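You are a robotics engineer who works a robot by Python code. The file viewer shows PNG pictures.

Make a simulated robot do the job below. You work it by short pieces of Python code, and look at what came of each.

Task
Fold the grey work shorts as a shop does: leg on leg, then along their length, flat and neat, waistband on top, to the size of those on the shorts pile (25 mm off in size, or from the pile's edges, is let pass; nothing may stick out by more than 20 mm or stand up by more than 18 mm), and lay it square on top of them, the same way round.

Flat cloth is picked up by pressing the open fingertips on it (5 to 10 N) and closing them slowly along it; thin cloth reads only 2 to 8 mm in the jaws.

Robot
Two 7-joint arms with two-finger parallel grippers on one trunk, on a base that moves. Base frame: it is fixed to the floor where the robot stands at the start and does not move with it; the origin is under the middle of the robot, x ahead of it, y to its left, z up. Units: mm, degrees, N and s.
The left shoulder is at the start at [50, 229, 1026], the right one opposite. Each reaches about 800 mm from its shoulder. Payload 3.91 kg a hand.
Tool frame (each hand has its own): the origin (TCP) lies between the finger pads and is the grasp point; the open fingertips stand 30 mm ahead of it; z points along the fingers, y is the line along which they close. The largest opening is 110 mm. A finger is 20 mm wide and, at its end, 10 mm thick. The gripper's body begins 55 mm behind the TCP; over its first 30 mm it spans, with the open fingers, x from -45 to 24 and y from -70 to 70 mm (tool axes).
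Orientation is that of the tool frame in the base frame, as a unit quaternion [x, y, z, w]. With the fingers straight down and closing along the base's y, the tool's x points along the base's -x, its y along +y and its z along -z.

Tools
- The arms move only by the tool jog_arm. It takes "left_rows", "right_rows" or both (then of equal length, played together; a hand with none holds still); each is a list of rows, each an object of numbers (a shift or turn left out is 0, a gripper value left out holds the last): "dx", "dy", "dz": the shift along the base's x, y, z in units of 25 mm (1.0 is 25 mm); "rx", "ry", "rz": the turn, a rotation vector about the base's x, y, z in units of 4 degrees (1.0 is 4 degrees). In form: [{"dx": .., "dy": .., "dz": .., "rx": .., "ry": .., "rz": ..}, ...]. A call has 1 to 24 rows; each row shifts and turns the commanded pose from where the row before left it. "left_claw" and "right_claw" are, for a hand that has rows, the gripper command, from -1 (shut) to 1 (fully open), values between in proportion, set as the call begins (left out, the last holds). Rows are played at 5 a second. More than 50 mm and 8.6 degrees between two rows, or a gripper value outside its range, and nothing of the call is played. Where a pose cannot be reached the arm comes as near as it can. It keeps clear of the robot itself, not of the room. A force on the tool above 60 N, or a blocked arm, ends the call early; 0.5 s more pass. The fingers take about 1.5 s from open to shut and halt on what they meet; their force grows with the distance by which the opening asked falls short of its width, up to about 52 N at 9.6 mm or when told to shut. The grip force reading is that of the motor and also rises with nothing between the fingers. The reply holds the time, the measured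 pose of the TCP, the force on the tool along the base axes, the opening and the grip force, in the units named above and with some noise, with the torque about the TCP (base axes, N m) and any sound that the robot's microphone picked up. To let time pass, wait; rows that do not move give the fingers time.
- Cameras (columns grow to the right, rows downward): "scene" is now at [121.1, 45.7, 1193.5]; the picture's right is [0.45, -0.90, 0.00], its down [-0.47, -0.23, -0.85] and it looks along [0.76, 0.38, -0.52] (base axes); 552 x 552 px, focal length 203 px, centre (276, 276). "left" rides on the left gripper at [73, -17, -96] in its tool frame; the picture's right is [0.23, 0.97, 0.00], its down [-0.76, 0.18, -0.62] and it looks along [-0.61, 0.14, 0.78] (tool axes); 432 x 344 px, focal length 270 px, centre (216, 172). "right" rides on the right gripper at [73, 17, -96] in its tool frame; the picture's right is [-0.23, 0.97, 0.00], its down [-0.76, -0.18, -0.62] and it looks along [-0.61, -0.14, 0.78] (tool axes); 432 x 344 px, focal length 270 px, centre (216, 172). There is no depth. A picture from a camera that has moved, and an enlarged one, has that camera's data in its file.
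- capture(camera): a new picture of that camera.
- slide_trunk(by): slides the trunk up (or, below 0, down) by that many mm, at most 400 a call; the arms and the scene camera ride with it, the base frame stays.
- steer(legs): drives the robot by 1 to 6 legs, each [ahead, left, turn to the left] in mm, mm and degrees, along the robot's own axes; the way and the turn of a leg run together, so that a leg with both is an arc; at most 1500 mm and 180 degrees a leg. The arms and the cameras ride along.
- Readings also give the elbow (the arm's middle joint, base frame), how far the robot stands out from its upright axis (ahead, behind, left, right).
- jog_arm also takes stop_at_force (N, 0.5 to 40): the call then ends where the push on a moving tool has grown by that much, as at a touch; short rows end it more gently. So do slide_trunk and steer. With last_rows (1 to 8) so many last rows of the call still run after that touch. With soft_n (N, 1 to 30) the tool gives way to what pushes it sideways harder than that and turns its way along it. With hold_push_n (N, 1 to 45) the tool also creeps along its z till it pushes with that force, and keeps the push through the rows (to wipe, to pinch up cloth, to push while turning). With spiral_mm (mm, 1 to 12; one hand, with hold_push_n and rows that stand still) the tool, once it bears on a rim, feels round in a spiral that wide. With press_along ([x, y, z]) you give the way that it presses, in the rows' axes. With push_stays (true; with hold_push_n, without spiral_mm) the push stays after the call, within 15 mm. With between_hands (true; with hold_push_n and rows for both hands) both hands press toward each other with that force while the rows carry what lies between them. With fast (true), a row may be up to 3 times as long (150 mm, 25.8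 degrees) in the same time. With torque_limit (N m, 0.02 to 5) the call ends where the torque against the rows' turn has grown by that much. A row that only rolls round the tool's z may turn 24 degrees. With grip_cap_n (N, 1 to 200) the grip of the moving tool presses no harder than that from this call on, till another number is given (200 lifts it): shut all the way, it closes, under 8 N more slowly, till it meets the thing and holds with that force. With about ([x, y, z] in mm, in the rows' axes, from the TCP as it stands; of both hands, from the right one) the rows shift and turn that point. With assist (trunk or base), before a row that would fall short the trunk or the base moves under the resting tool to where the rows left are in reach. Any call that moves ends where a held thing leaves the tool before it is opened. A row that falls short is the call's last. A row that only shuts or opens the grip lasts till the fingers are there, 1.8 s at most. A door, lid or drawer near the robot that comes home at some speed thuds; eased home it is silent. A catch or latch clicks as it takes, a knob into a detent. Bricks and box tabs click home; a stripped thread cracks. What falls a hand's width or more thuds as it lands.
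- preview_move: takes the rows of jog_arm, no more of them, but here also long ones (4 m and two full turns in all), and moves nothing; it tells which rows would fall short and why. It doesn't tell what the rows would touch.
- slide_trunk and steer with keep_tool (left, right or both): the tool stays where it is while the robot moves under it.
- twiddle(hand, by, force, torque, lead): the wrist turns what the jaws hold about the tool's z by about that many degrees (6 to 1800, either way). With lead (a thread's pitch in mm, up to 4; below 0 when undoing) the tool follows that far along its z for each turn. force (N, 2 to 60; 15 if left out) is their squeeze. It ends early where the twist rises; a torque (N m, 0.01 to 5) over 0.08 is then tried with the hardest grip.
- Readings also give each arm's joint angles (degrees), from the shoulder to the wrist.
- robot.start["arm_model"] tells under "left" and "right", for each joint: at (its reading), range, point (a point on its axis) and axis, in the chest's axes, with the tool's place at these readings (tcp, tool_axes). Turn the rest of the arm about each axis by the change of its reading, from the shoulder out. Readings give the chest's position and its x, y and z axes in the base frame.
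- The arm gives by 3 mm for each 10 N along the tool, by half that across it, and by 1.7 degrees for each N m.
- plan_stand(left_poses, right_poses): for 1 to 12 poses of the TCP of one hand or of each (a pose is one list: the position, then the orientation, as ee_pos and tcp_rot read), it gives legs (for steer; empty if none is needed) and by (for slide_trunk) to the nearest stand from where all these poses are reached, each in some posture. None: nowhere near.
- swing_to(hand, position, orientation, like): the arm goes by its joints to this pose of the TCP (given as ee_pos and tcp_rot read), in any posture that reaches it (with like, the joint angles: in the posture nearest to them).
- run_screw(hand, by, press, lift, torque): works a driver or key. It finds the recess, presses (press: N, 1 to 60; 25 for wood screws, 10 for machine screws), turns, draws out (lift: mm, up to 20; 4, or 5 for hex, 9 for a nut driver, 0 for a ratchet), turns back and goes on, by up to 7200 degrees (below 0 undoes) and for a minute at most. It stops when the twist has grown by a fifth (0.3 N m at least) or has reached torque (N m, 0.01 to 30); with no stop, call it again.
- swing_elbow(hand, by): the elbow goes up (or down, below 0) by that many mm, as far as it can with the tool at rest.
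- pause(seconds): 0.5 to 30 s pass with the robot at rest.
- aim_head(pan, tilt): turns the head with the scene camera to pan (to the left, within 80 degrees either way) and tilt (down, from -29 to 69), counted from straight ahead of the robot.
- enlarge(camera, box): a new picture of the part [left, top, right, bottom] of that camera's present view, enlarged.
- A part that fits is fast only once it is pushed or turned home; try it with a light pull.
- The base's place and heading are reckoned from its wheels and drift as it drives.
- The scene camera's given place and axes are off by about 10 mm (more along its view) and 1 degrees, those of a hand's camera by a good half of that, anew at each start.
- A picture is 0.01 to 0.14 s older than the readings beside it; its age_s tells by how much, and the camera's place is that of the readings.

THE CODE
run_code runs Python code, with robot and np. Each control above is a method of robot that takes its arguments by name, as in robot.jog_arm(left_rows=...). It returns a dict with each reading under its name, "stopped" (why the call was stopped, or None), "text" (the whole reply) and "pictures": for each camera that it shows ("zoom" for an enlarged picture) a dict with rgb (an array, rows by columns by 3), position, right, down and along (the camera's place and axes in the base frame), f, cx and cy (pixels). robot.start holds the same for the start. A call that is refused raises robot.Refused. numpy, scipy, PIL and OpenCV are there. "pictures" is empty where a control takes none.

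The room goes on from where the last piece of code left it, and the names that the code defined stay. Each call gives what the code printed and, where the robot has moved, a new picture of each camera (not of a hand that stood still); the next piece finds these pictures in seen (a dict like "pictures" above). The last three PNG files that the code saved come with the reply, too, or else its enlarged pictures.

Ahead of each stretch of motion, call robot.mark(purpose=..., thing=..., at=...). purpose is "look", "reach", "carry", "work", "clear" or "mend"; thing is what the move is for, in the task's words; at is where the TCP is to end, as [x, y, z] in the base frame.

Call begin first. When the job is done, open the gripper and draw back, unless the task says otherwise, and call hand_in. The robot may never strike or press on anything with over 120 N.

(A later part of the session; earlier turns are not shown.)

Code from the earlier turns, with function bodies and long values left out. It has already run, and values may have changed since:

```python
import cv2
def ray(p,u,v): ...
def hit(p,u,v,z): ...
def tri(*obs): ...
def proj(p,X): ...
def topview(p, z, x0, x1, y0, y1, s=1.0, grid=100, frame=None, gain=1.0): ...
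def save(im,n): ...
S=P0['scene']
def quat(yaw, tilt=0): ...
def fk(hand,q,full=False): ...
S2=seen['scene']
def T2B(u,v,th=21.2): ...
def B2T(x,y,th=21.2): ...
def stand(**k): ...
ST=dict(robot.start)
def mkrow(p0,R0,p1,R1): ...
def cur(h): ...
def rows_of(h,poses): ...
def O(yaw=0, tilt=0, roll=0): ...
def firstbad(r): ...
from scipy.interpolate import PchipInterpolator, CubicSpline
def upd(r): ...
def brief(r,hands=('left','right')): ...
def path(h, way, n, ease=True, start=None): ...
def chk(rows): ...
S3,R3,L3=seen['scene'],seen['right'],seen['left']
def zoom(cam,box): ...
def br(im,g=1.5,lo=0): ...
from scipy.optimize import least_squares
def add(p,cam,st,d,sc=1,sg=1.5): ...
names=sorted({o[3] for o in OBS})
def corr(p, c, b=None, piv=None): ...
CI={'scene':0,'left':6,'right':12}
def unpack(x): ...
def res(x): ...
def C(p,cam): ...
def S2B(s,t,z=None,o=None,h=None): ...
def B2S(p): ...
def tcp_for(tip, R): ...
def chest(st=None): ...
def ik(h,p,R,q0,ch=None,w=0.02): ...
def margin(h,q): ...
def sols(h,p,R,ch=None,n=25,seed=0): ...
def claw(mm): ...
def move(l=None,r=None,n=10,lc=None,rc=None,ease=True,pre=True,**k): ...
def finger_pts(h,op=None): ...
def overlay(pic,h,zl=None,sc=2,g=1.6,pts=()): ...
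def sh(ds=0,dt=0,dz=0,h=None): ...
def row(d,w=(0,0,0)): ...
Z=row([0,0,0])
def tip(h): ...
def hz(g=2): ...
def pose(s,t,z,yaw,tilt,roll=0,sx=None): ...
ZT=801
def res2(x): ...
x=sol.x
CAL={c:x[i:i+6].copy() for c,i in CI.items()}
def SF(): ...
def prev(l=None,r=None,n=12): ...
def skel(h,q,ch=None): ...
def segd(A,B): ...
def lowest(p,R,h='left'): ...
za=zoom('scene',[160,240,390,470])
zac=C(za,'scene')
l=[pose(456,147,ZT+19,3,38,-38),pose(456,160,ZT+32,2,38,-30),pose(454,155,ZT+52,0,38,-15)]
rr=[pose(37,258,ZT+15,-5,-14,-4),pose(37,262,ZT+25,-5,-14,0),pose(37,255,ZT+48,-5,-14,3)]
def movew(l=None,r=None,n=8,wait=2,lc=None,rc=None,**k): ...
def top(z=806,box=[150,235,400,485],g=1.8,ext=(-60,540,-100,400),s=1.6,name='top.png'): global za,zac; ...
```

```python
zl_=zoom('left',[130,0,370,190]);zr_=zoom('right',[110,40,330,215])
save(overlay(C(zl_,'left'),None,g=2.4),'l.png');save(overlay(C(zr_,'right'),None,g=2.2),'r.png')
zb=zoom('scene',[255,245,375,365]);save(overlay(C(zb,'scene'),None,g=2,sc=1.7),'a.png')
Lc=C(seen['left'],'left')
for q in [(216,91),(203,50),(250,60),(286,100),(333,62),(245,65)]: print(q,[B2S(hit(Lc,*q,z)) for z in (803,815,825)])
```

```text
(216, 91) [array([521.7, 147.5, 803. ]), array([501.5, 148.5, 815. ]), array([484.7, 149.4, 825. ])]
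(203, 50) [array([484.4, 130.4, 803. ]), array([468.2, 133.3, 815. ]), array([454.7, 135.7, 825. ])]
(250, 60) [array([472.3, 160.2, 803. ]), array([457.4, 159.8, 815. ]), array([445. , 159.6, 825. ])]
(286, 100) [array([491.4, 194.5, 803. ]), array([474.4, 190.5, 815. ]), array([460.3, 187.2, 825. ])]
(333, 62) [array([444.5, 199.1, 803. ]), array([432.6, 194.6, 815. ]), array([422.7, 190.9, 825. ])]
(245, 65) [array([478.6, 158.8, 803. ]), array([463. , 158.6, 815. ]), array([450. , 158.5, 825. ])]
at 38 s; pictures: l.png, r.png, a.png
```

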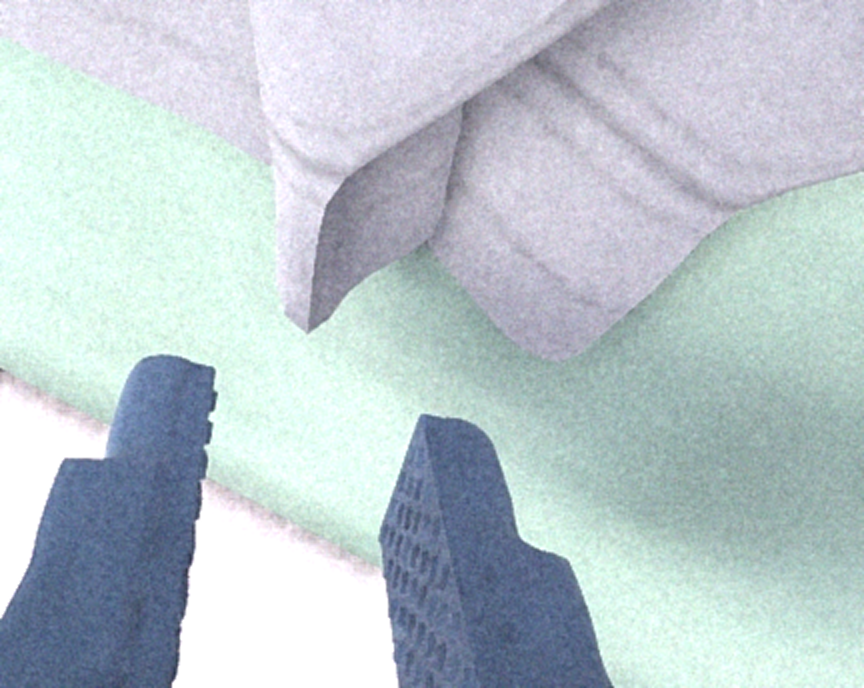

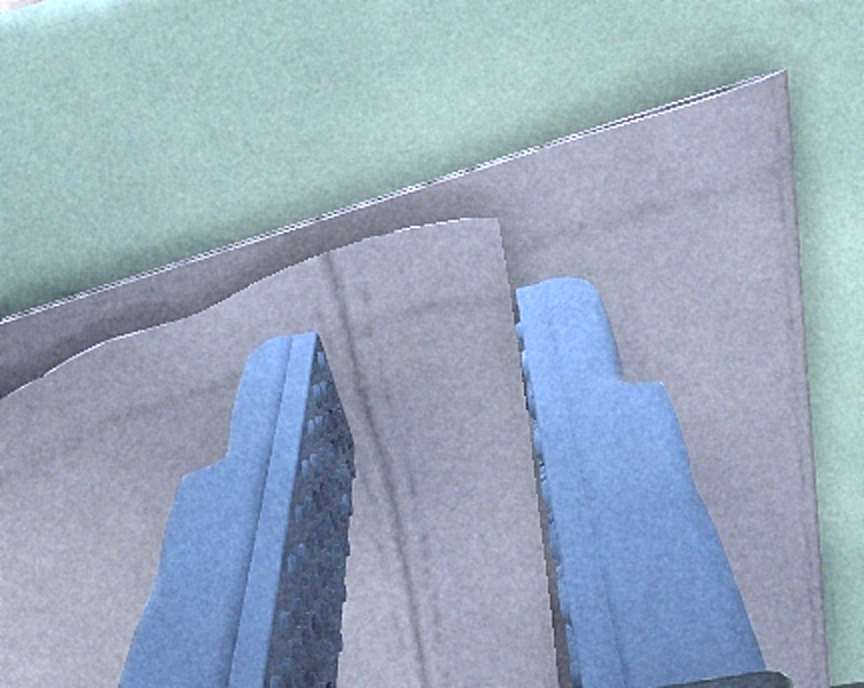

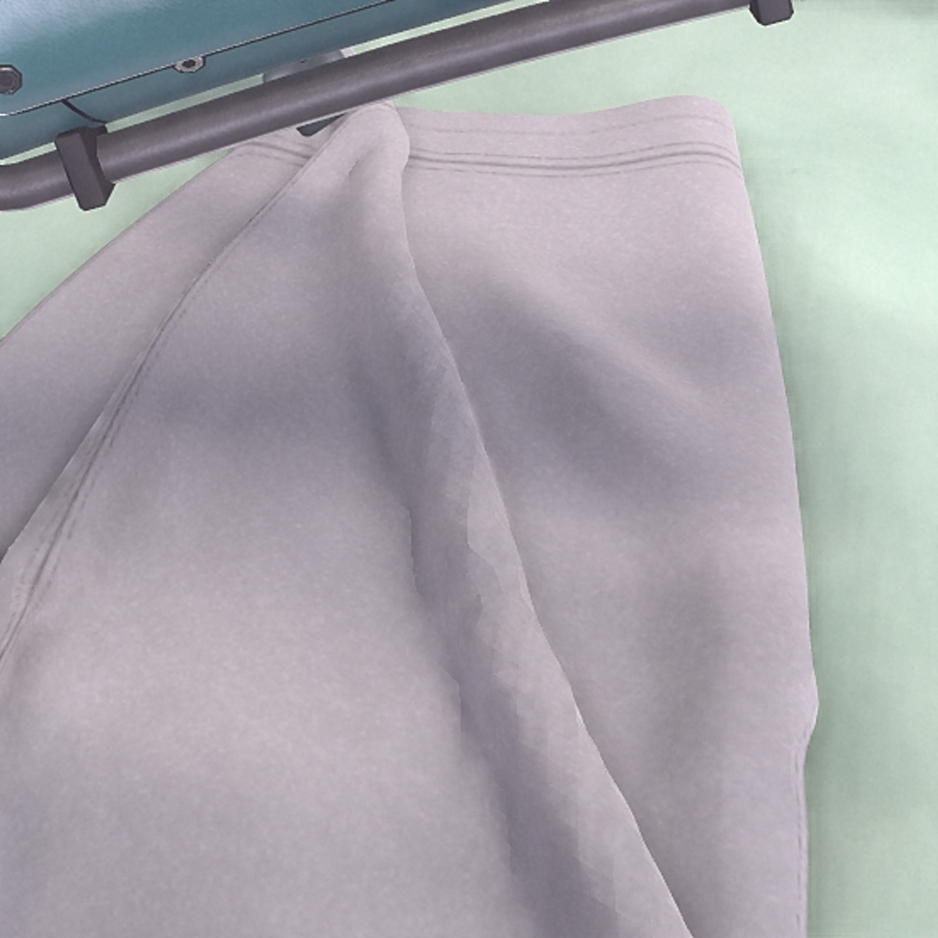

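```python
robot.mark(purpose="work",thing="grey work shorts: smooth the top leg out to the side seam",at=np.round(pose(38,308,ZT+7,-5,-10,8)[0]).tolist())
l=[pose(460,141,ZT+36,0,30,-4),pose(462,140,ZT+16,0,27,0)]
rr=[pose(42,238,ZT+34,-5,-11,5),pose(44,234,ZT+14,-5,-10,6)]
print(prev(None,[pose(44,234,ZT+8,-5,-10,6),pose(38,312,ZT+8,-5,-10,10)],8))
r=move(l,rr,n=5,lc=3,rc=3)
r=upd(robot.jog_arm(left_rows=[Z]*6,right_rows=[Z]*6,hold_push_n=3,press_along=[0,0,-1]));brief(r)
print(B2S(tip('left')),B2S(tip('right')));hz(2.2)
```

```text
every row is in reach
t 40.2 stopped None base [261.6, 430.9, 24.7] chest z 1025.2
  left [848.0, 757.5, 847.6] [-0.212, 0.949, 0.054, 0.228] F [0.3, 0.9, 0.5] M [-0.12, 0.08, -0.05] open 1.9 gf 0.0 q [91.6, 7.2, -95.5, 52.8, 73.8, -68.7, 50.2]
  right [431.0, 661.9, 845.6] [-0.179, 0.979, 0.035, -0.093] F [0.0, 0.4, -0.1] M [-0.05, 0.01, 0.01] open 3.1 gf 0.0 q [118.9, -11.2, -109.7, 101.3, -54.0, 54.3, -80.3]
  >> ["left joints allow a turn about the tool's z of: [220.0, -120.0]", "right joints allow a turn about the tool's z of: [100.0, -100.0]", 'stops so far: 1']
t 41.8 stopped None base [261.6, 430.9, 24.7] chest z 1025.2
  left [848.1, 757.1, 842.2] [-0.212, 0.949, 0.053, 0.228] F [0.8, 1.1, 1.2] M [-0.11, 0.09, -0.04] open 1.9 gf 0.1 q [91.1, 7.2, -95.6, 52.8, 73.4, -68.2, 50.4]
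  right [431.1, 661.7, 839.1] [-0.179, 0.979, 0.035, -0.093] F [0.2, 0.2, 0.4] M [-0.03, 0.02, 0.01] open 3.1 gf 0.0 q [118.3, -11.6, -110.4, 101.3, -54.6, 53.6, -80.1]
  >> ["left joints allow a turn about the tool's z of: [220.0, -120.0]", "right joints allow a turn about the tool's z of: [100.0, -100.0]", 'stops so far: 1']
[461.2 139.4 810.9] [ 43.6 233.6 808. ]
at 42 s; pictures: scene, right, left, l.png, r.png
```

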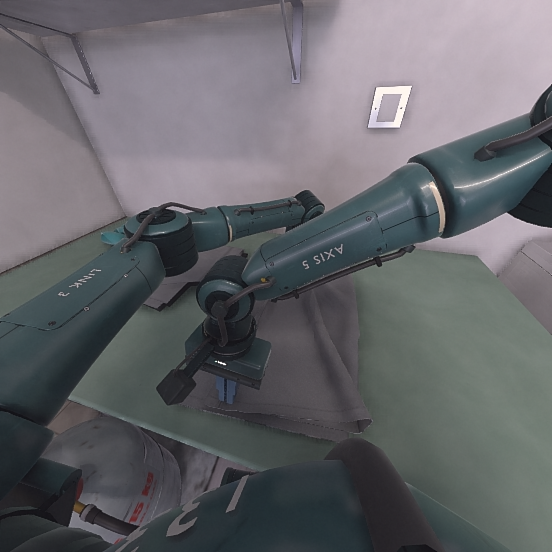

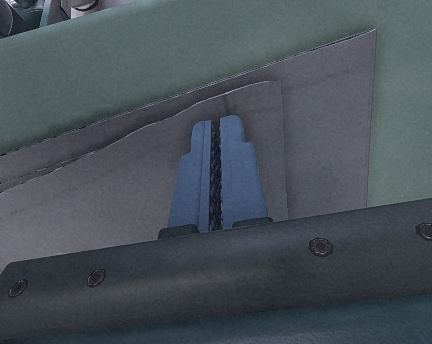

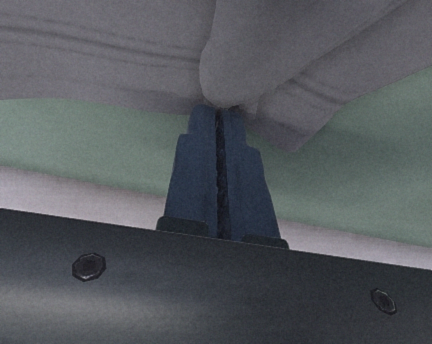

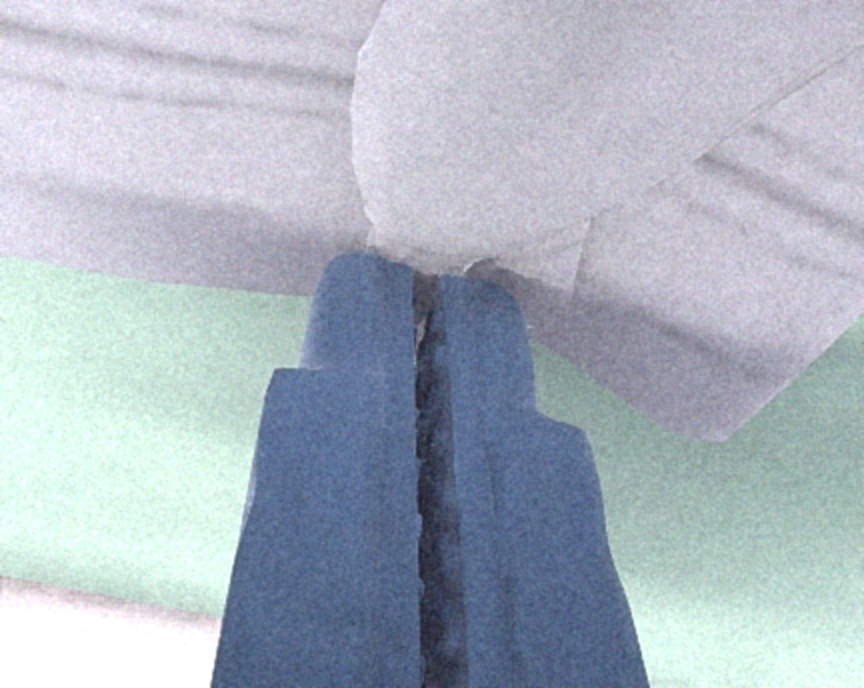

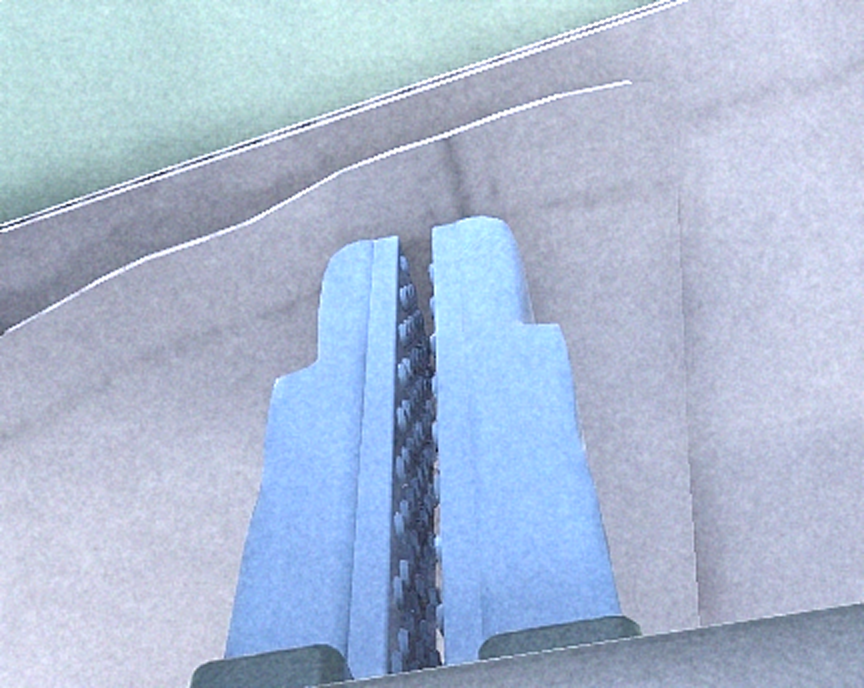

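```python
n=12
wl=[Z]*3+[row(sh(0,46/n,0))]*n
wr=[Z]*3+[row(sh(-6/n,72/n,0),sh(3/n,0,0))]*n
r=upd(robot.jog_arm(left_rows=wl,right_rows=wr,hold_push_n=3,press_along=[0,0,-1]));brief(r)
print(B2S(tip('left')),B2S(tip('right')));hz(2.2);top()
```

```text
t 45.3 stopped None base [261.6, 430.9, 24.7] chest z 1025.2
  left [829.1, 798.4, 836.2] [-0.212, 0.949, 0.053, 0.228] F [1.3, -0.1, 1.4] M [-0.1, 0.08, -0.03] open 2.1 gf 0.1 q [90.3, 14.6, -94.9, 58.5, 72.5, -67.3, 48.9]
  right [395.6, 723.8, 837.6] [-0.18, 0.977, 0.059, -0.1] F [1.2, -1.7, 3.0] M [-0.11, -0.06, -0.01] open 3.3 gf 1.3 q [114.6, -21.7, -107.8, 87.6, -54.5, 55.4, -80.6]
  >> ["left joints allow a turn about the tool's z of: [220.0, -120.0]", "right joints allow a turn about the tool's z of: [20.0, -100.0]", 'stops so far: 1']
[461.6 184.9 804.9] [ 38.  306.5 806.7]
at 46 s; pictures: scene, right, left, l.png, r.png, top.png
```

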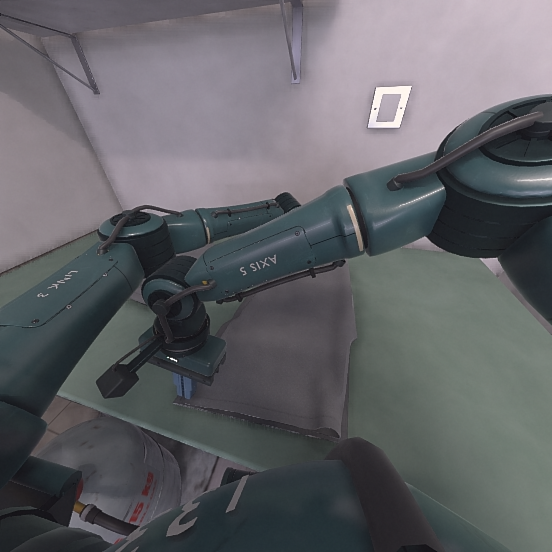

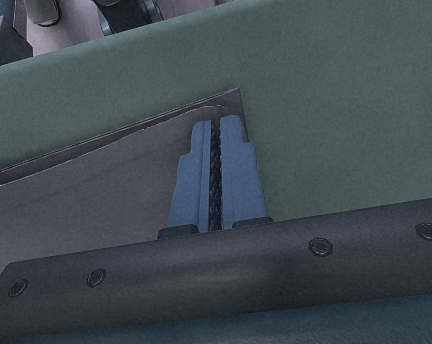

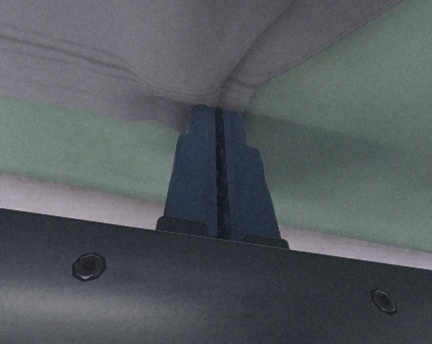

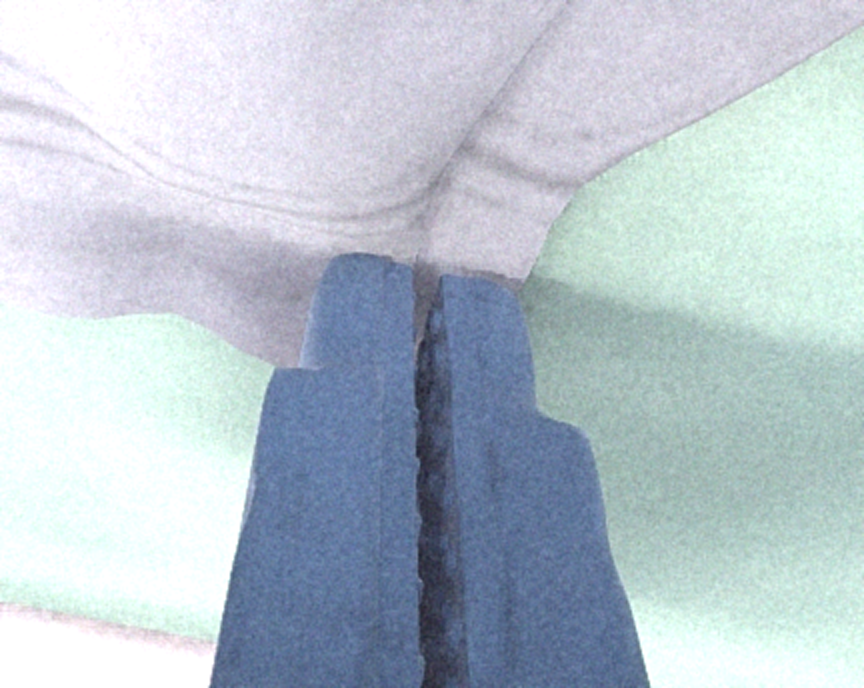

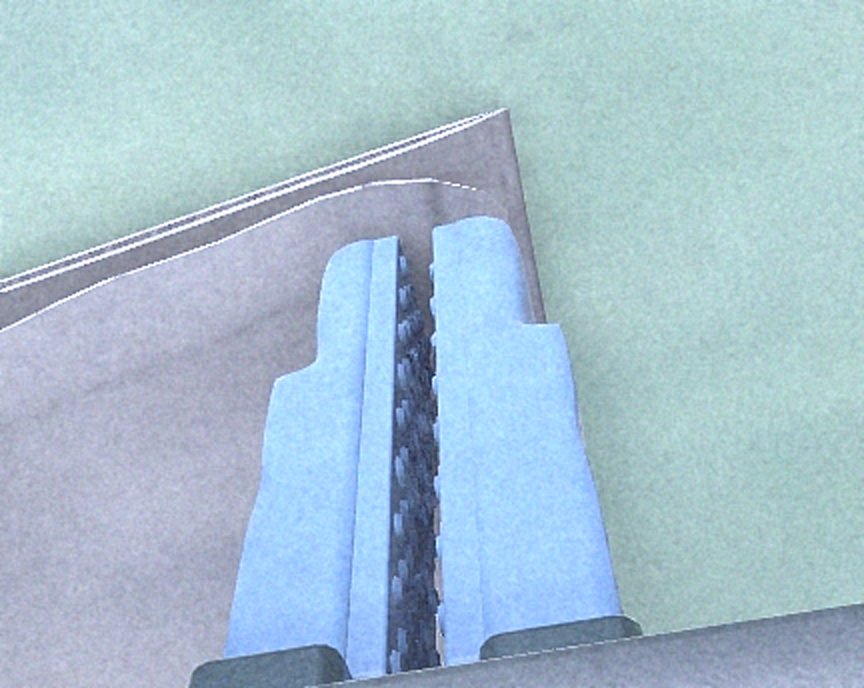

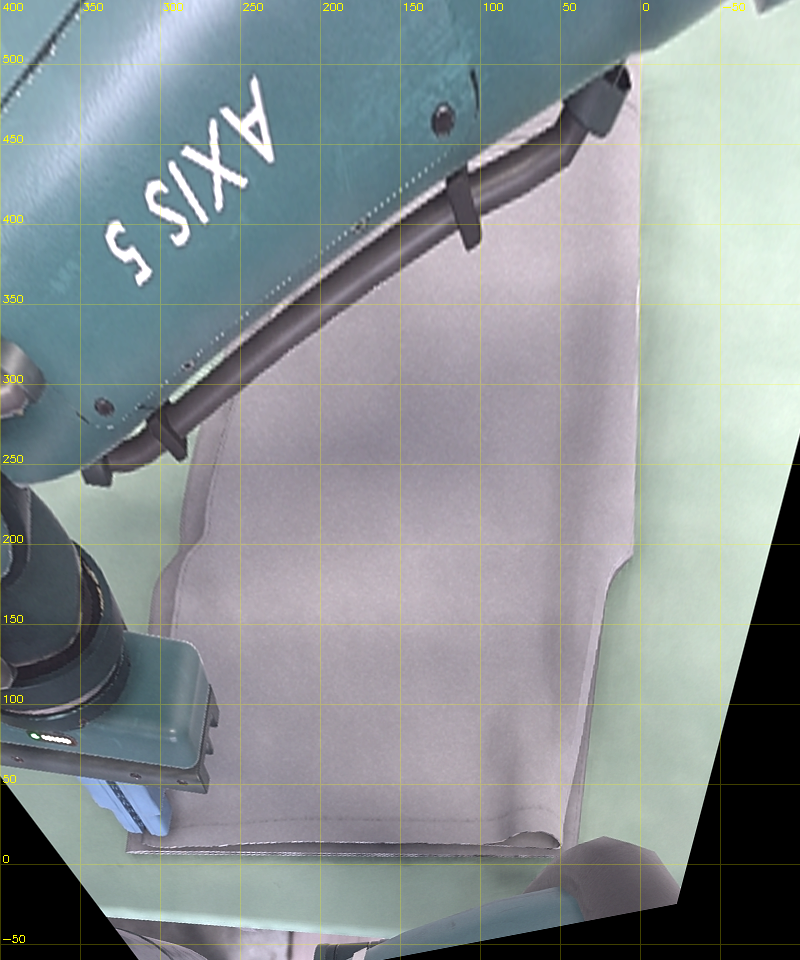

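```python
r=upd(robot.jog_arm(left_rows=[row(sh(0,3,0))]*3+[Z],hold_push_n=3,press_along=[0,0,-1]));brief(r,['left'])
robot.mark(purpose="clear",thing="grey work shorts",at=np.round(pose(120,-60,ZT+130,0,-15,0)[0]).tolist())
l=[pose(461,195,ZT+30,0,27,0),pose(425,205,ZT+110,0,15,0)]
rr=[pose(38,304,ZT+35,-5,-10,8),pose(50,220,ZT+100,-3,-14,4),pose(70,-40,ZT+130,0,-22,0)]
r=move(l,rr,n=14,lc=55,rc=55)
top(box=[150,235,400,485])
```

```text
t 46.9 stopped None base [261.6, 430.9, 24.7] chest z 1025.2
  left [824.8, 807.4, 833.7] [-0.212, 0.949, 0.053, 0.227] F [0.6, 0.5, 1.3] M [-0.12, 0.12, -0.04] open 1.9 gf 0.5 q [90.0, 16.0, -94.8, 59.4, 72.3, -67.1, 48.5]
  >> ["left joints allow a turn about the tool's z of: [220.0, -120.0]", 'stops so far: 1']
NOT RUN right hand would fall short: row 3 (row 3: the arm would meet the other arm; short by 25.0 mm and 1.0 degrees; another posture of the arm reaches the last pose; with assist the robot looks for a place from which the rows are in reach)
at 47 s; pictures: scene, left, top.png
```

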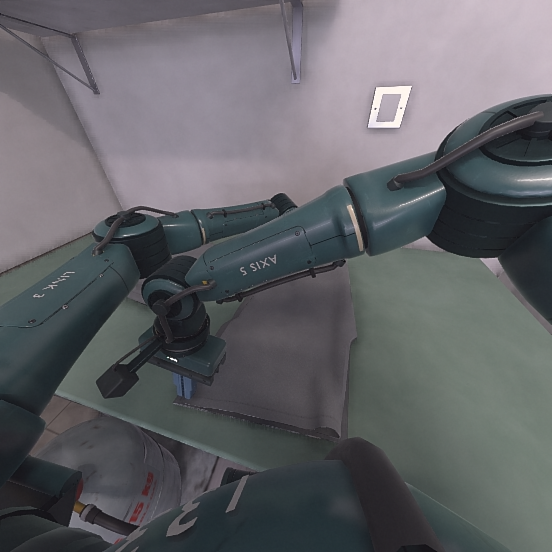

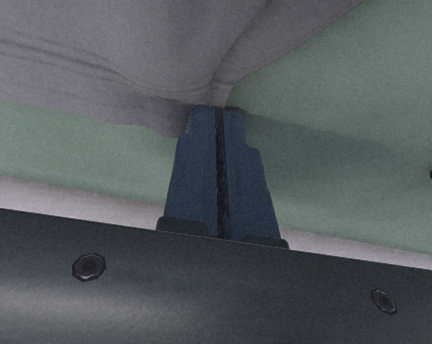

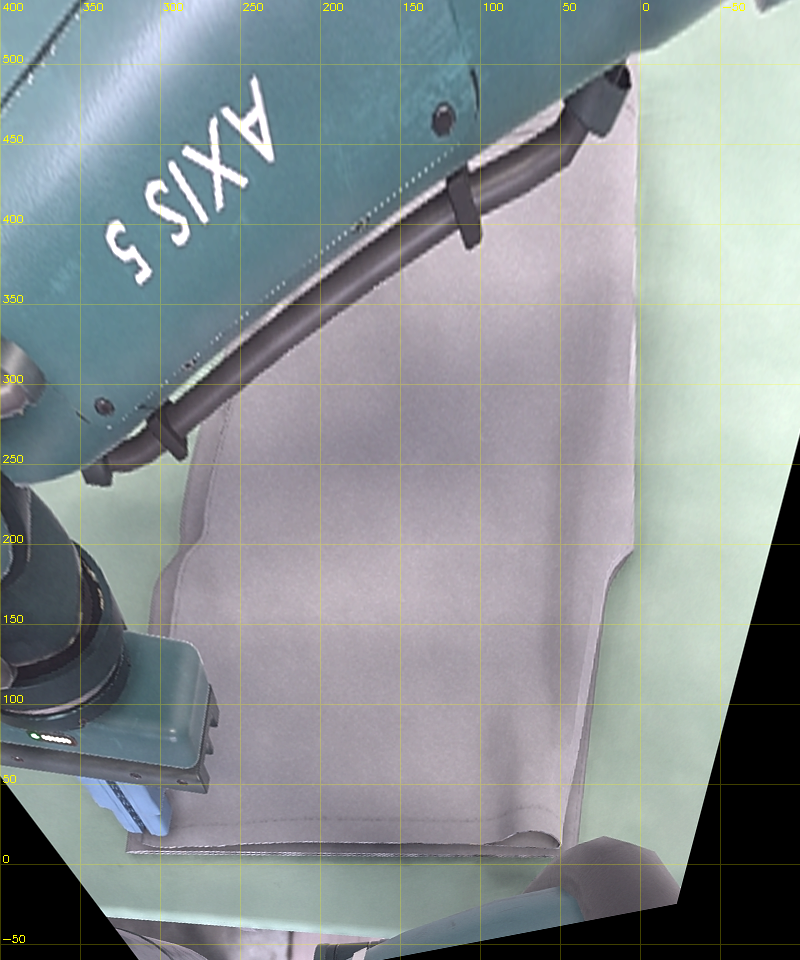

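```python
l=[pose(461,196,ZT+30,0,27,0),pose(458,222,ZT+70,0,22,-4),pose(450,228,ZT+90,0,18,-4)]
rr=[pose(38,300,ZT+26,-5,-10,8),pose(42,240,ZT+70,-4,-12,5),pose(70,-40,ZT+130,0,-22,0)]
r=move(l,rr,n=14)
if r: top(box=[150,235,400,485])
```

```text
t 50.1 stopped None base [261.6, 430.9, 24.7] chest z 1025.8
  left [804.0, 836.2, 922.3] [-0.223, 0.961, -0.001, 0.161] F [0.1, 0.3, -0.3] M [-0.04, 0.04, -0.02] open 1.9 gf 0.1 q [96.5, 17.9, -86.9, 52.1, 84.7, -80.7, 35.8]
  right [576.3, 431.4, 961.4] [-0.215, 0.957, -0.04, -0.188] F [0.2, 0.4, -0.3] M [-0.04, 0.04, 0.01] open 3.1 gf 0.1 q [122.5, 40.4, -104.3, 119.3, -43.7, 91.0, -106.6]
  >> ["left joints allow a turn about the tool's z of: [200.0, -130.0]", "right joints allow a turn about the tool's z of: [310.0, -80.0]", 'stops so far: 1']
at 50 s; pictures: scene, right, left, top.png
```

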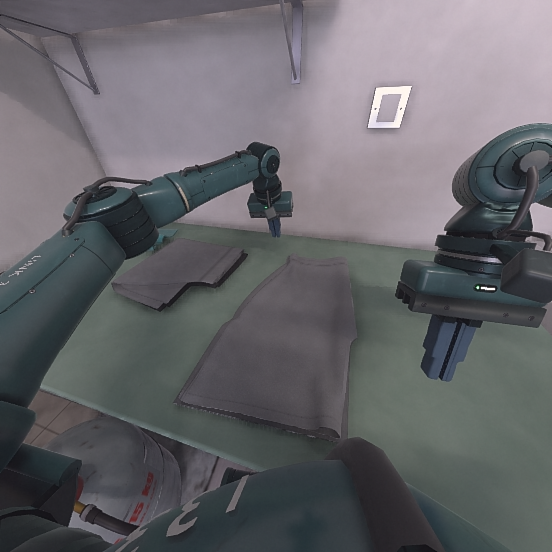

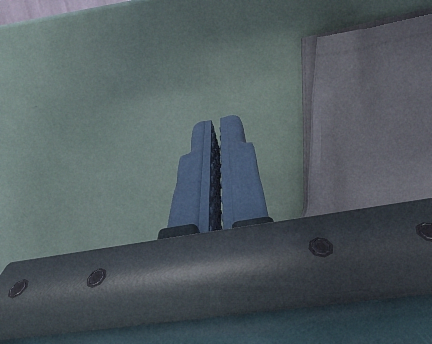

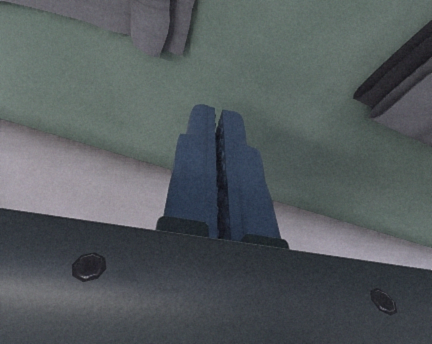

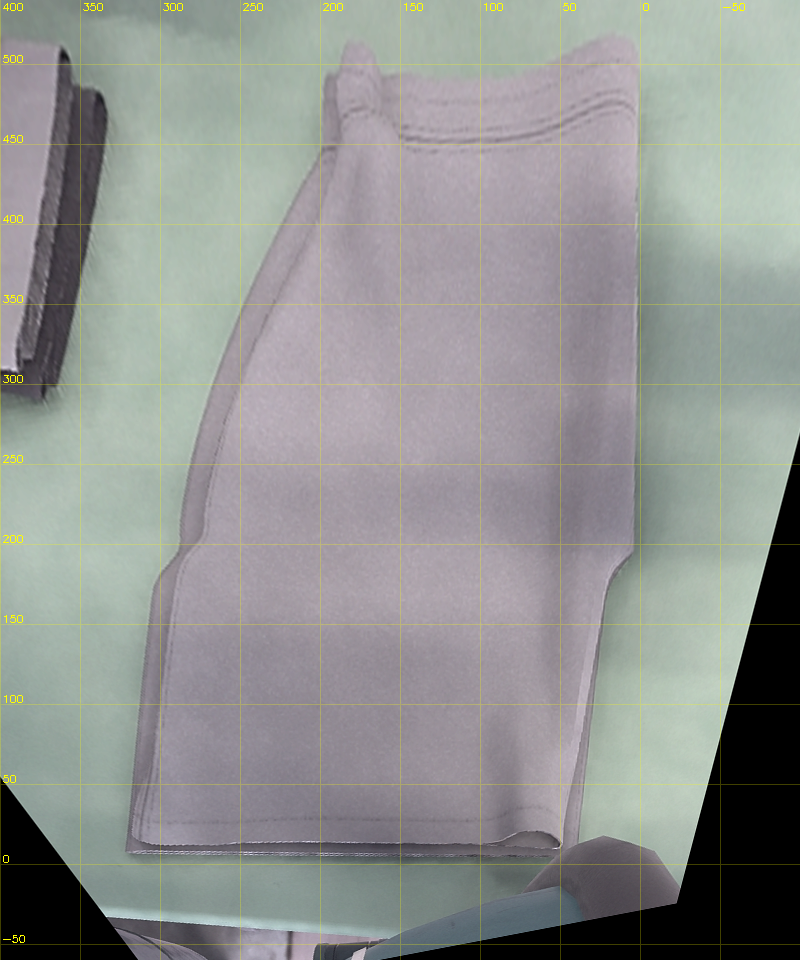

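```python
S6=seen['scene'];L6=seen['left'];R6=seen['right']
zw=zoom('scene',[275,235,365,325]);save(overlay(zw,None,g=2,sc=1.7),'a.png')
zl_=zoom('left',[40,0,240,110]);save(overlay(zl_,None,g=2.4),'l.png')
zf=zoom('scene',[0,380,260,552]);save(overlay(zf,None,g=1.9,sc=1.7),'f.png')
```

```text
at 50 s; pictures: a.png, l.png, f.png
```

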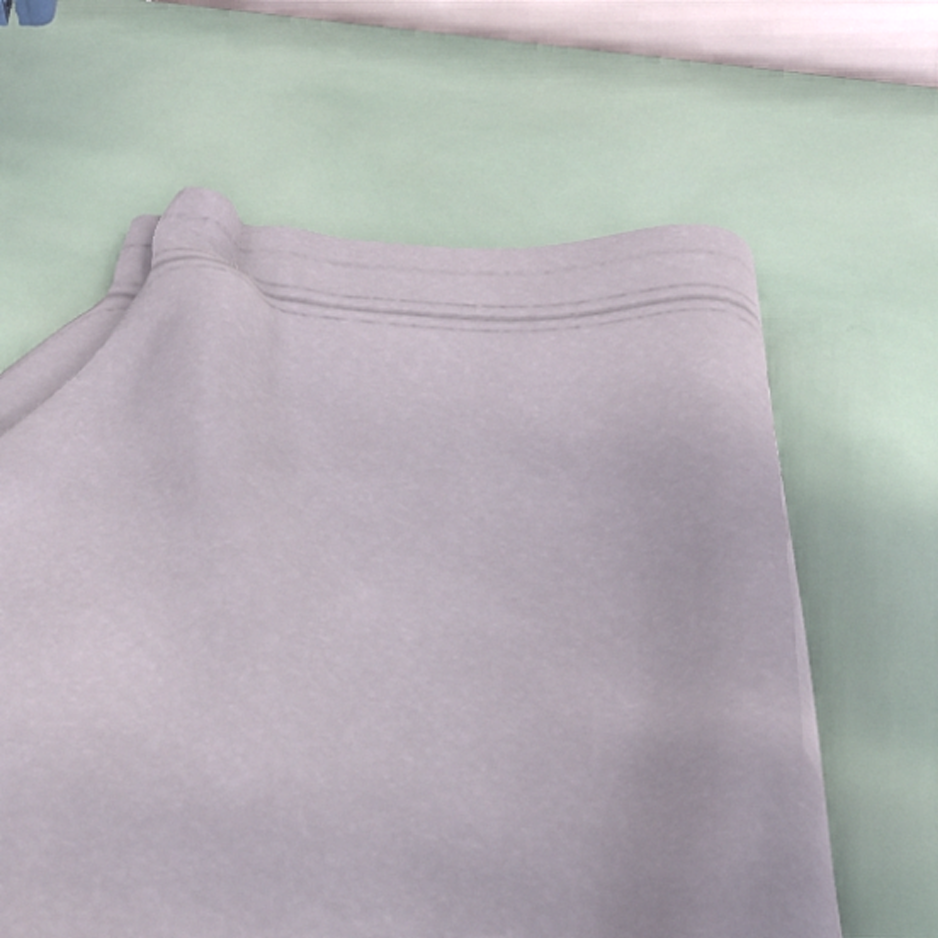

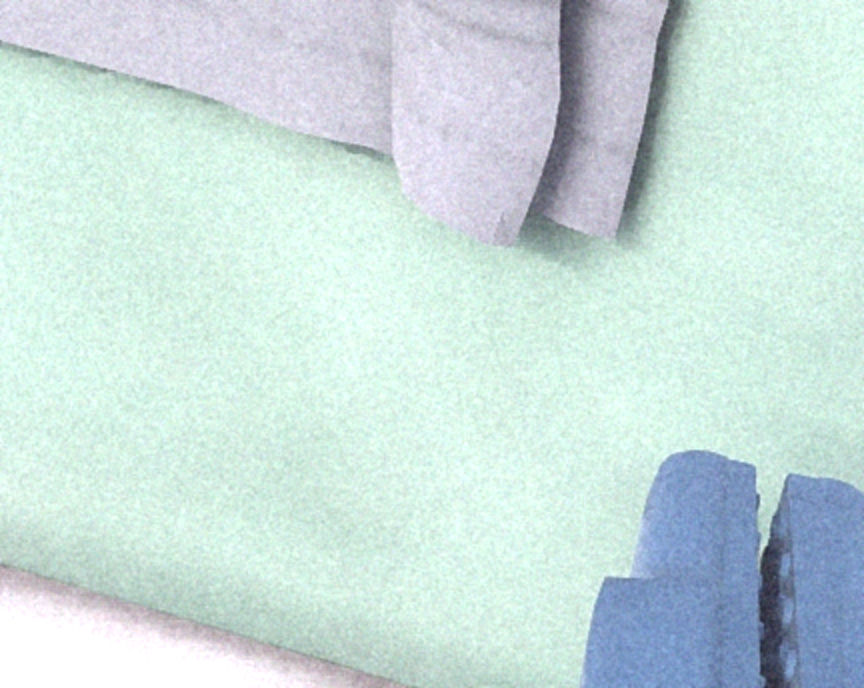

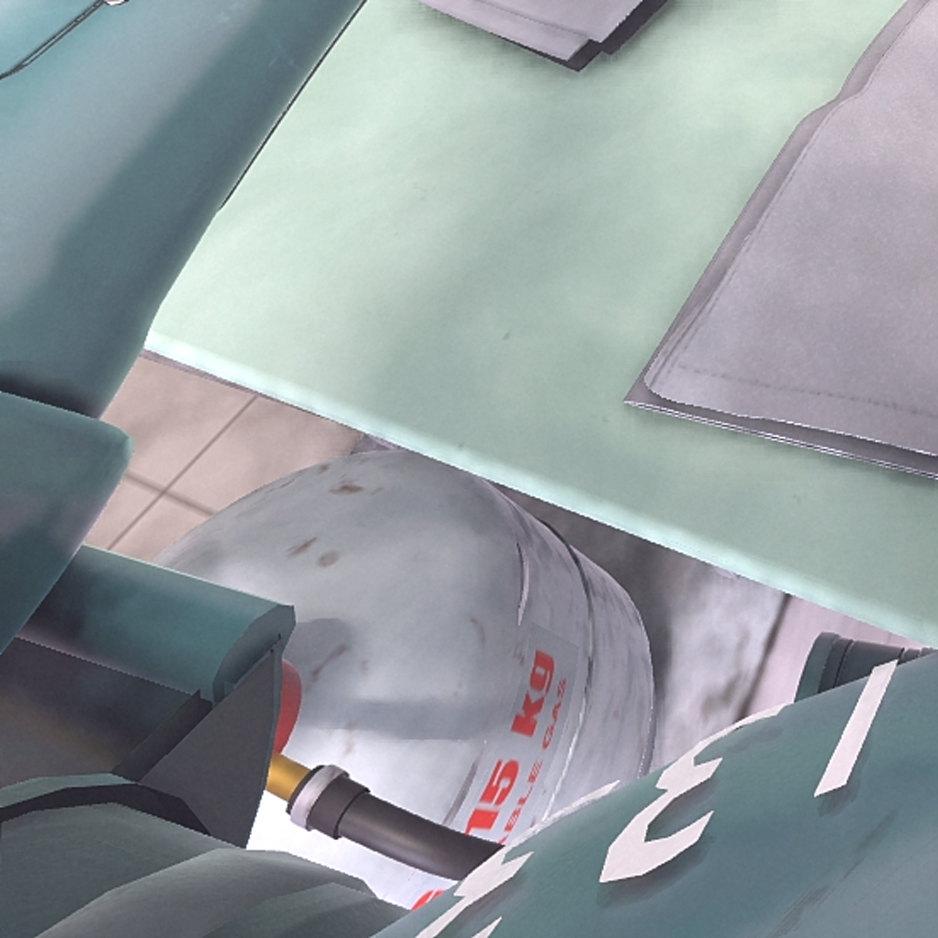

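```python
Sc=corr(S,CAL['scene'],x[18:21],np.zeros(2));S3c=C(S3,'scene');S2c=corr(S2,CAL['scene'],x[18:21],np.zeros(2))
im=np.hstack([cv2.resize(br(S['rgb'][380:552,100:220],1.6),None,fx=4,fy=4,interpolation=cv2.INTER_CUBIC),cv2.resize(br(S3['rgb'][380:552,40:220],1.6),None,fx=4,fy=4,interpolation=cv2.INTER_CUBIC)])
save(im,'hose.png')
c1=np.array([(143,428),(151,441),(158,460),(160,478),(158,500),(152,525)],float)
c1=CubicSpline(np.arange(6),c1)(np.linspace(0,5,200))
for q in [(75,416),(100,426),(130,442),(155,459),(170,475),(178,490),(180,505)]:
    best=min(((tri((S3c,*q),(Sc,*p))) for p in c1),key=lambda t:t[1][0])
    print(q,np.round(B2T(*best[0][:2])),round(best[0][2]),best[1])
print('regulator',[ (np.round(B2T(*X[:2])),round(X[2]),e) for X,e in [tri((S3c,74,415),(C(zf,'scene'),335/1.7,803/1.7))]])
```

```text
(75, 416) [342. 303.] 879 [121.1, 121.1]
(100, 426) [389. 450.] 649 [106.5, 106.5]
(130, 442) [455. 635.] 289 [62.8, 62.8]
(155, 459) [450. 595.] 258 [12.4, 12.4]
(170, 475) [426. 541.] 234 [0.1, 0.1]
(178, 490) [ 402. 1035.] -1262 [0.0, 0.0]
(180, 505) [368. 555.] -30 [0.1, 0.1]
regulator [(array([449., 685.]), 607, [3.4, 3.4])]
at 50 s; pictures: hose.png
```

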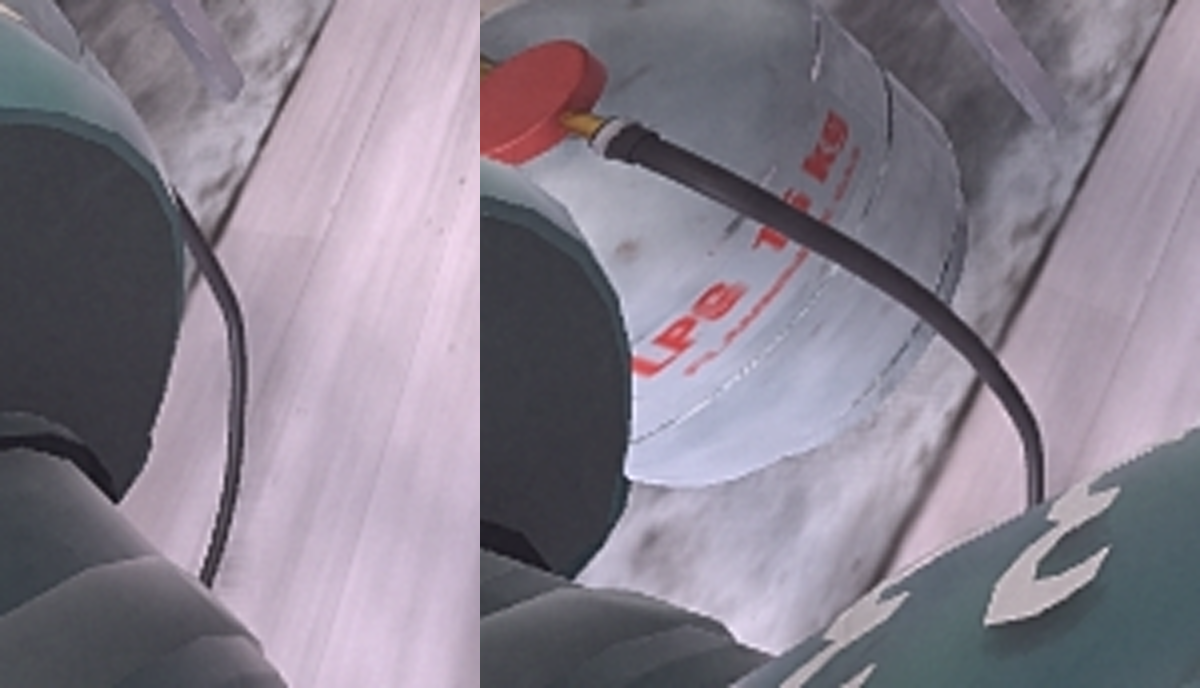

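```python
def RF(a,l,z):
    c,Rc_=chest();return np.r_[(c+Rc_.apply([a,l,0]))[:2],z]
H0=ST['robot x, y, heading'][2]
for z in (850,800,760,720):
  out=[]
  for ang in (30,50,70,90):
    ds=list(range(330,100,-12))
    o=O(H0-ang,-55)
    poses=[(RF(400*np.cos(np.radians(ang)),-400*np.sin(np.radians(ang)),z+20),O(H0-ang,-45))]
    for d in ds:
        tp=RF(d*np.cos(np.radians(ang)),-d*np.sin(np.radians(ang)),z)
        poses.append((tp-o.apply([0,0,30]),o))
    r=robot.preview_move(right_rows=rows_of('right',poses));fb=firstbad(r)
    out.append((ang,ds[fb[0]-2] if fb and fb[0]>1 else None,fb[1][:32] if fb else None))
  print(z,out)
```

```text
850 [(30, 150, "the arm would meet the robot's b"), (50, 210, 'joint 4 at its end (1 is at the '), (70, 258, 'joint 4 at its end (1 is at the '), (90, None, 'joint 4 at its end (1 is at the ')]
800 [(30, 126, "the arm would meet the robot's b"), (50, 186, 'joint 4 at its end (1 is at the '), (70, 246, 'joint 4 at its end (1 is at the '), (90, None, 'joint 4 at its end (1 is at the ')]
760 [(30, 126, "the arm would meet the robot's b"), (50, 174, "the arm would meet the robot's b"), (70, 222, 'joint 4 at its end (1 is at the '), (90, None, 'joint 4 at its end (1 is at the ')]
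720 [(30, 126, "the arm would meet the robot's b"), (50, 174, "the arm would meet the robot's b"), (70, 174, 'joint 3, 4 at its end (1 is at t'), (90, None, 'joint 4 at its end (1 is at the ')]
at 50 s; pictures: scene
```

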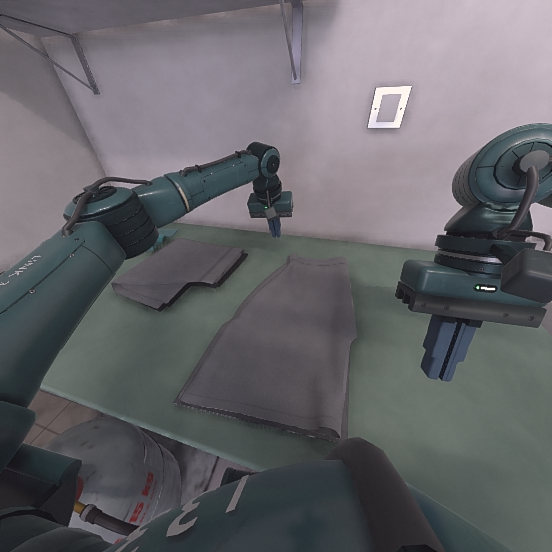

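```python
l=[pose(452,195,ZT+62,0,18,-5),pose(455,168,ZT+38,0,18,-6)]
rr=[pose(300,0,ZT+115,0,3,4),pose(445,22,ZT+65,0,17,7),pose(455,24,ZT+38,0,18,7)]
robot.mark(purpose="reach",thing="waistband of the grey work shorts",at=np.round(pose(455,24,ZT+3,0,18,7)[0]).tolist())
r=move(l,rr,n=15,lc=60,rc=60)
if r:
    Lc,Rc=C(seen['left'],'left'),C(seen['right'],'right')
```

```text
t 53.5 stopped None base [261.6, 430.9, 24.7] chest z 1026.0
  left [833.1, 786.2, 870.2] [-0.222, 0.961, -0.017, 0.164] F [0.2, 0.4, 0.1] M [-0.06, 0.06, -0.02] open 59.7 gf 0.0 q [91.2, 10.2, -87.0, 46.9, 82.4, -75.3, 38.5]
  right [898.1, 648.8, 870.2] [-0.206, 0.964, 0.093, 0.139] F [0.1, 0.4, -0.3] M [-0.04, 0.01, -0.01] open 59.5 gf 0.0 q [99.2, 7.2, -107.9, 44.8, -76.8, 66.3, -142.7]
  >> ["left joints allow a turn about the tool's z of: [210.0, -130.0]", "right joints allow a turn about the tool's z of: [320.0, -30.0]", 'stops so far: 1']
at 53 s; pictures: scene, right, left
```

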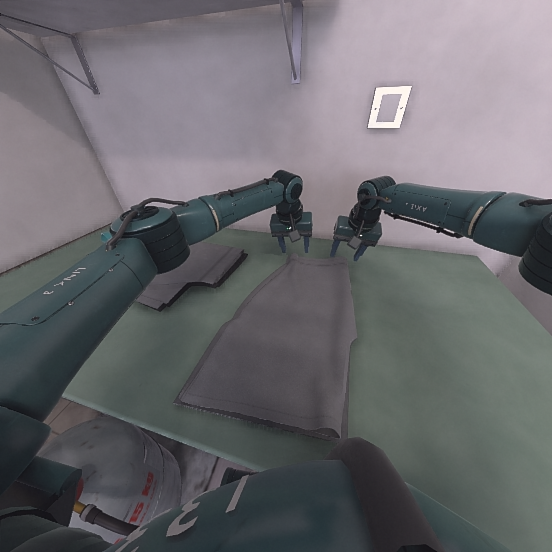

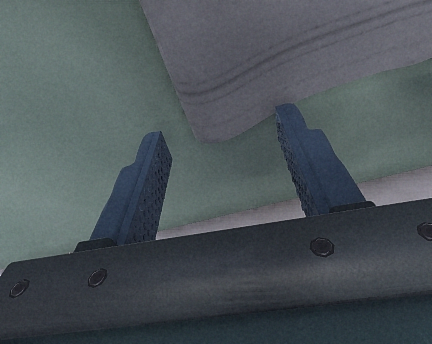

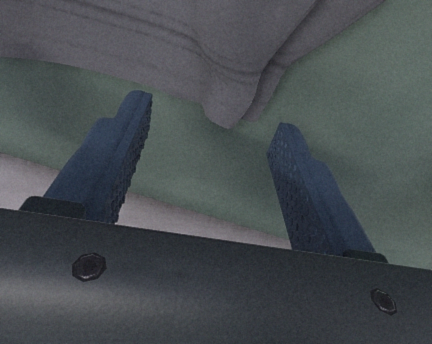

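```python
NOM={'left':dict(position=[73,-17,-96],right=[0.23,0.97,0],down=[-0.76,0.18,-0.62],along=[-0.61,0.14,0.78]),'right':None}
def toolcam(h):
    p,R=cur(h);pic=seen[h];q=dict(pic);q['position']=R.inv().apply(np.array(pic['position'])-p)
    for k in('right','down','along'): q[k]=R.inv().apply(pic[k])
    return q
TC={h:toolcam(h) for h in('left','right')}
FO={'left':[(10,-55,95,81),(10,55,326,134),(-10,55,311,163),(10,-29.85,152,93),(10,29.85,279,123),(-10,29.85,267,155),(10,-25.1,162.5,96),(10,25.1,270.5,121),(-10,25.1,259,153)],
    'right':[(10,-55,116,140),(10,55,326,96),(-10,-55,131,168),(10,-31.7,157,132),(10,31.7,279,105),(-10,-31.7,168,160),(10,-25.25,168,130),(10,25.25,266.5,108),(10,-29.75,161,131),(10,29.75,275.5,106),(-10,-29.75,172,159)]}
def res3(y):
    x_=y[:-2];out=list(res2(x_))
    for h in FO:
        q=corr(TC[h],x_[CI[h]:CI[h]+6])
        for a,b,u,v in FO[h]: out+=list((proj(q,[a,b+np.sign(b)*y[-2],30+y[-1]])-[u,v])/0.8)
    return np.r_[out,y[-2]/1.5,y[-1]/1.0]
sol=least_squares(res3,np.r_[x,0,0],loss='soft_l1',f_scale=3);x=sol.x[:-2]
print('rms',np.sqrt(np.mean(sol.fun**2)),'table',x[21],sol.x[-2:]);print(x[:6],x[6:12],x[12:18],x[18:21])
LM=unpack(x);CAL={c:x[i:i+6].copy() for c,i in CI.items()}
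Lc,Rc=C(seen['left'],'left'),C(seen['right'],'right')
save(overlay(Lc,'left',803,g=2),'l.png');save(overlay(Rc,'right',803,g=2),'r.png')
print('L bottom corner',B2S(hit(Lc,256,121,803)),'seam',B2S(hit(Lc,287,66,803)),'waist mid',B2S(hit(Lc,100,70,807)))
print('R wrap',[B2S(hit(Rc,*q,809)) for q in [(199,138),(178,92),(141,2)]],'waist mid',B2S(hit(Rc,350,88,807)))
for k in names: print(k,np.round(B2T(*LM[k][:2])),round(LM[k][2]),end='; ')
```

```text
rms 0.6237987500319891 table 801.091077263436 [ 1.63 -0.09]
[-8.35  2.39  2.16 -0.14 -0.01  0.99] [-0.97  3.68 12.16 -0.08  0.62 -0.25] [-0.79  0.51 -3.82 -0.02 -0.14  0.08] [10.88  0.3   0.7 ]
L bottom corner [488.5 196.5 803. ] seam [445.1 198.1 803. ] waist mid [481.6  95.5 807. ]
R wrap [array([497.9,   7.3, 809. ]), array([454.5,   6.5, 809. ]), array([403.7,   7.3, 809. ])] waist mid [495.9 118.  807. ]
CR [809. 242.] 804; LH [604. 545.] 805; LHi [620. 264.] 803; LW [1111.  462.] 804; RH [644. -85.] 805; RHi [624. 195.] 804; RW [1125.   67.] 804; TF [1252. -163.] 801; TN [ 560. -159.] 800; pA [878. 619.] 824; pB [862. 688.] 826; pC [784. 693.] 822; pD [767. 708.] 818; pE [815. 898.] 824; pF [1092.  879.] 824; pG [1071.  607.] 824; qA [880. 616.] 806; qC [788. 694.] 806; qD [771. 708.] 804; qG [1069.  593.] 808;
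at 53 s; pictures: l.png, r.png
```

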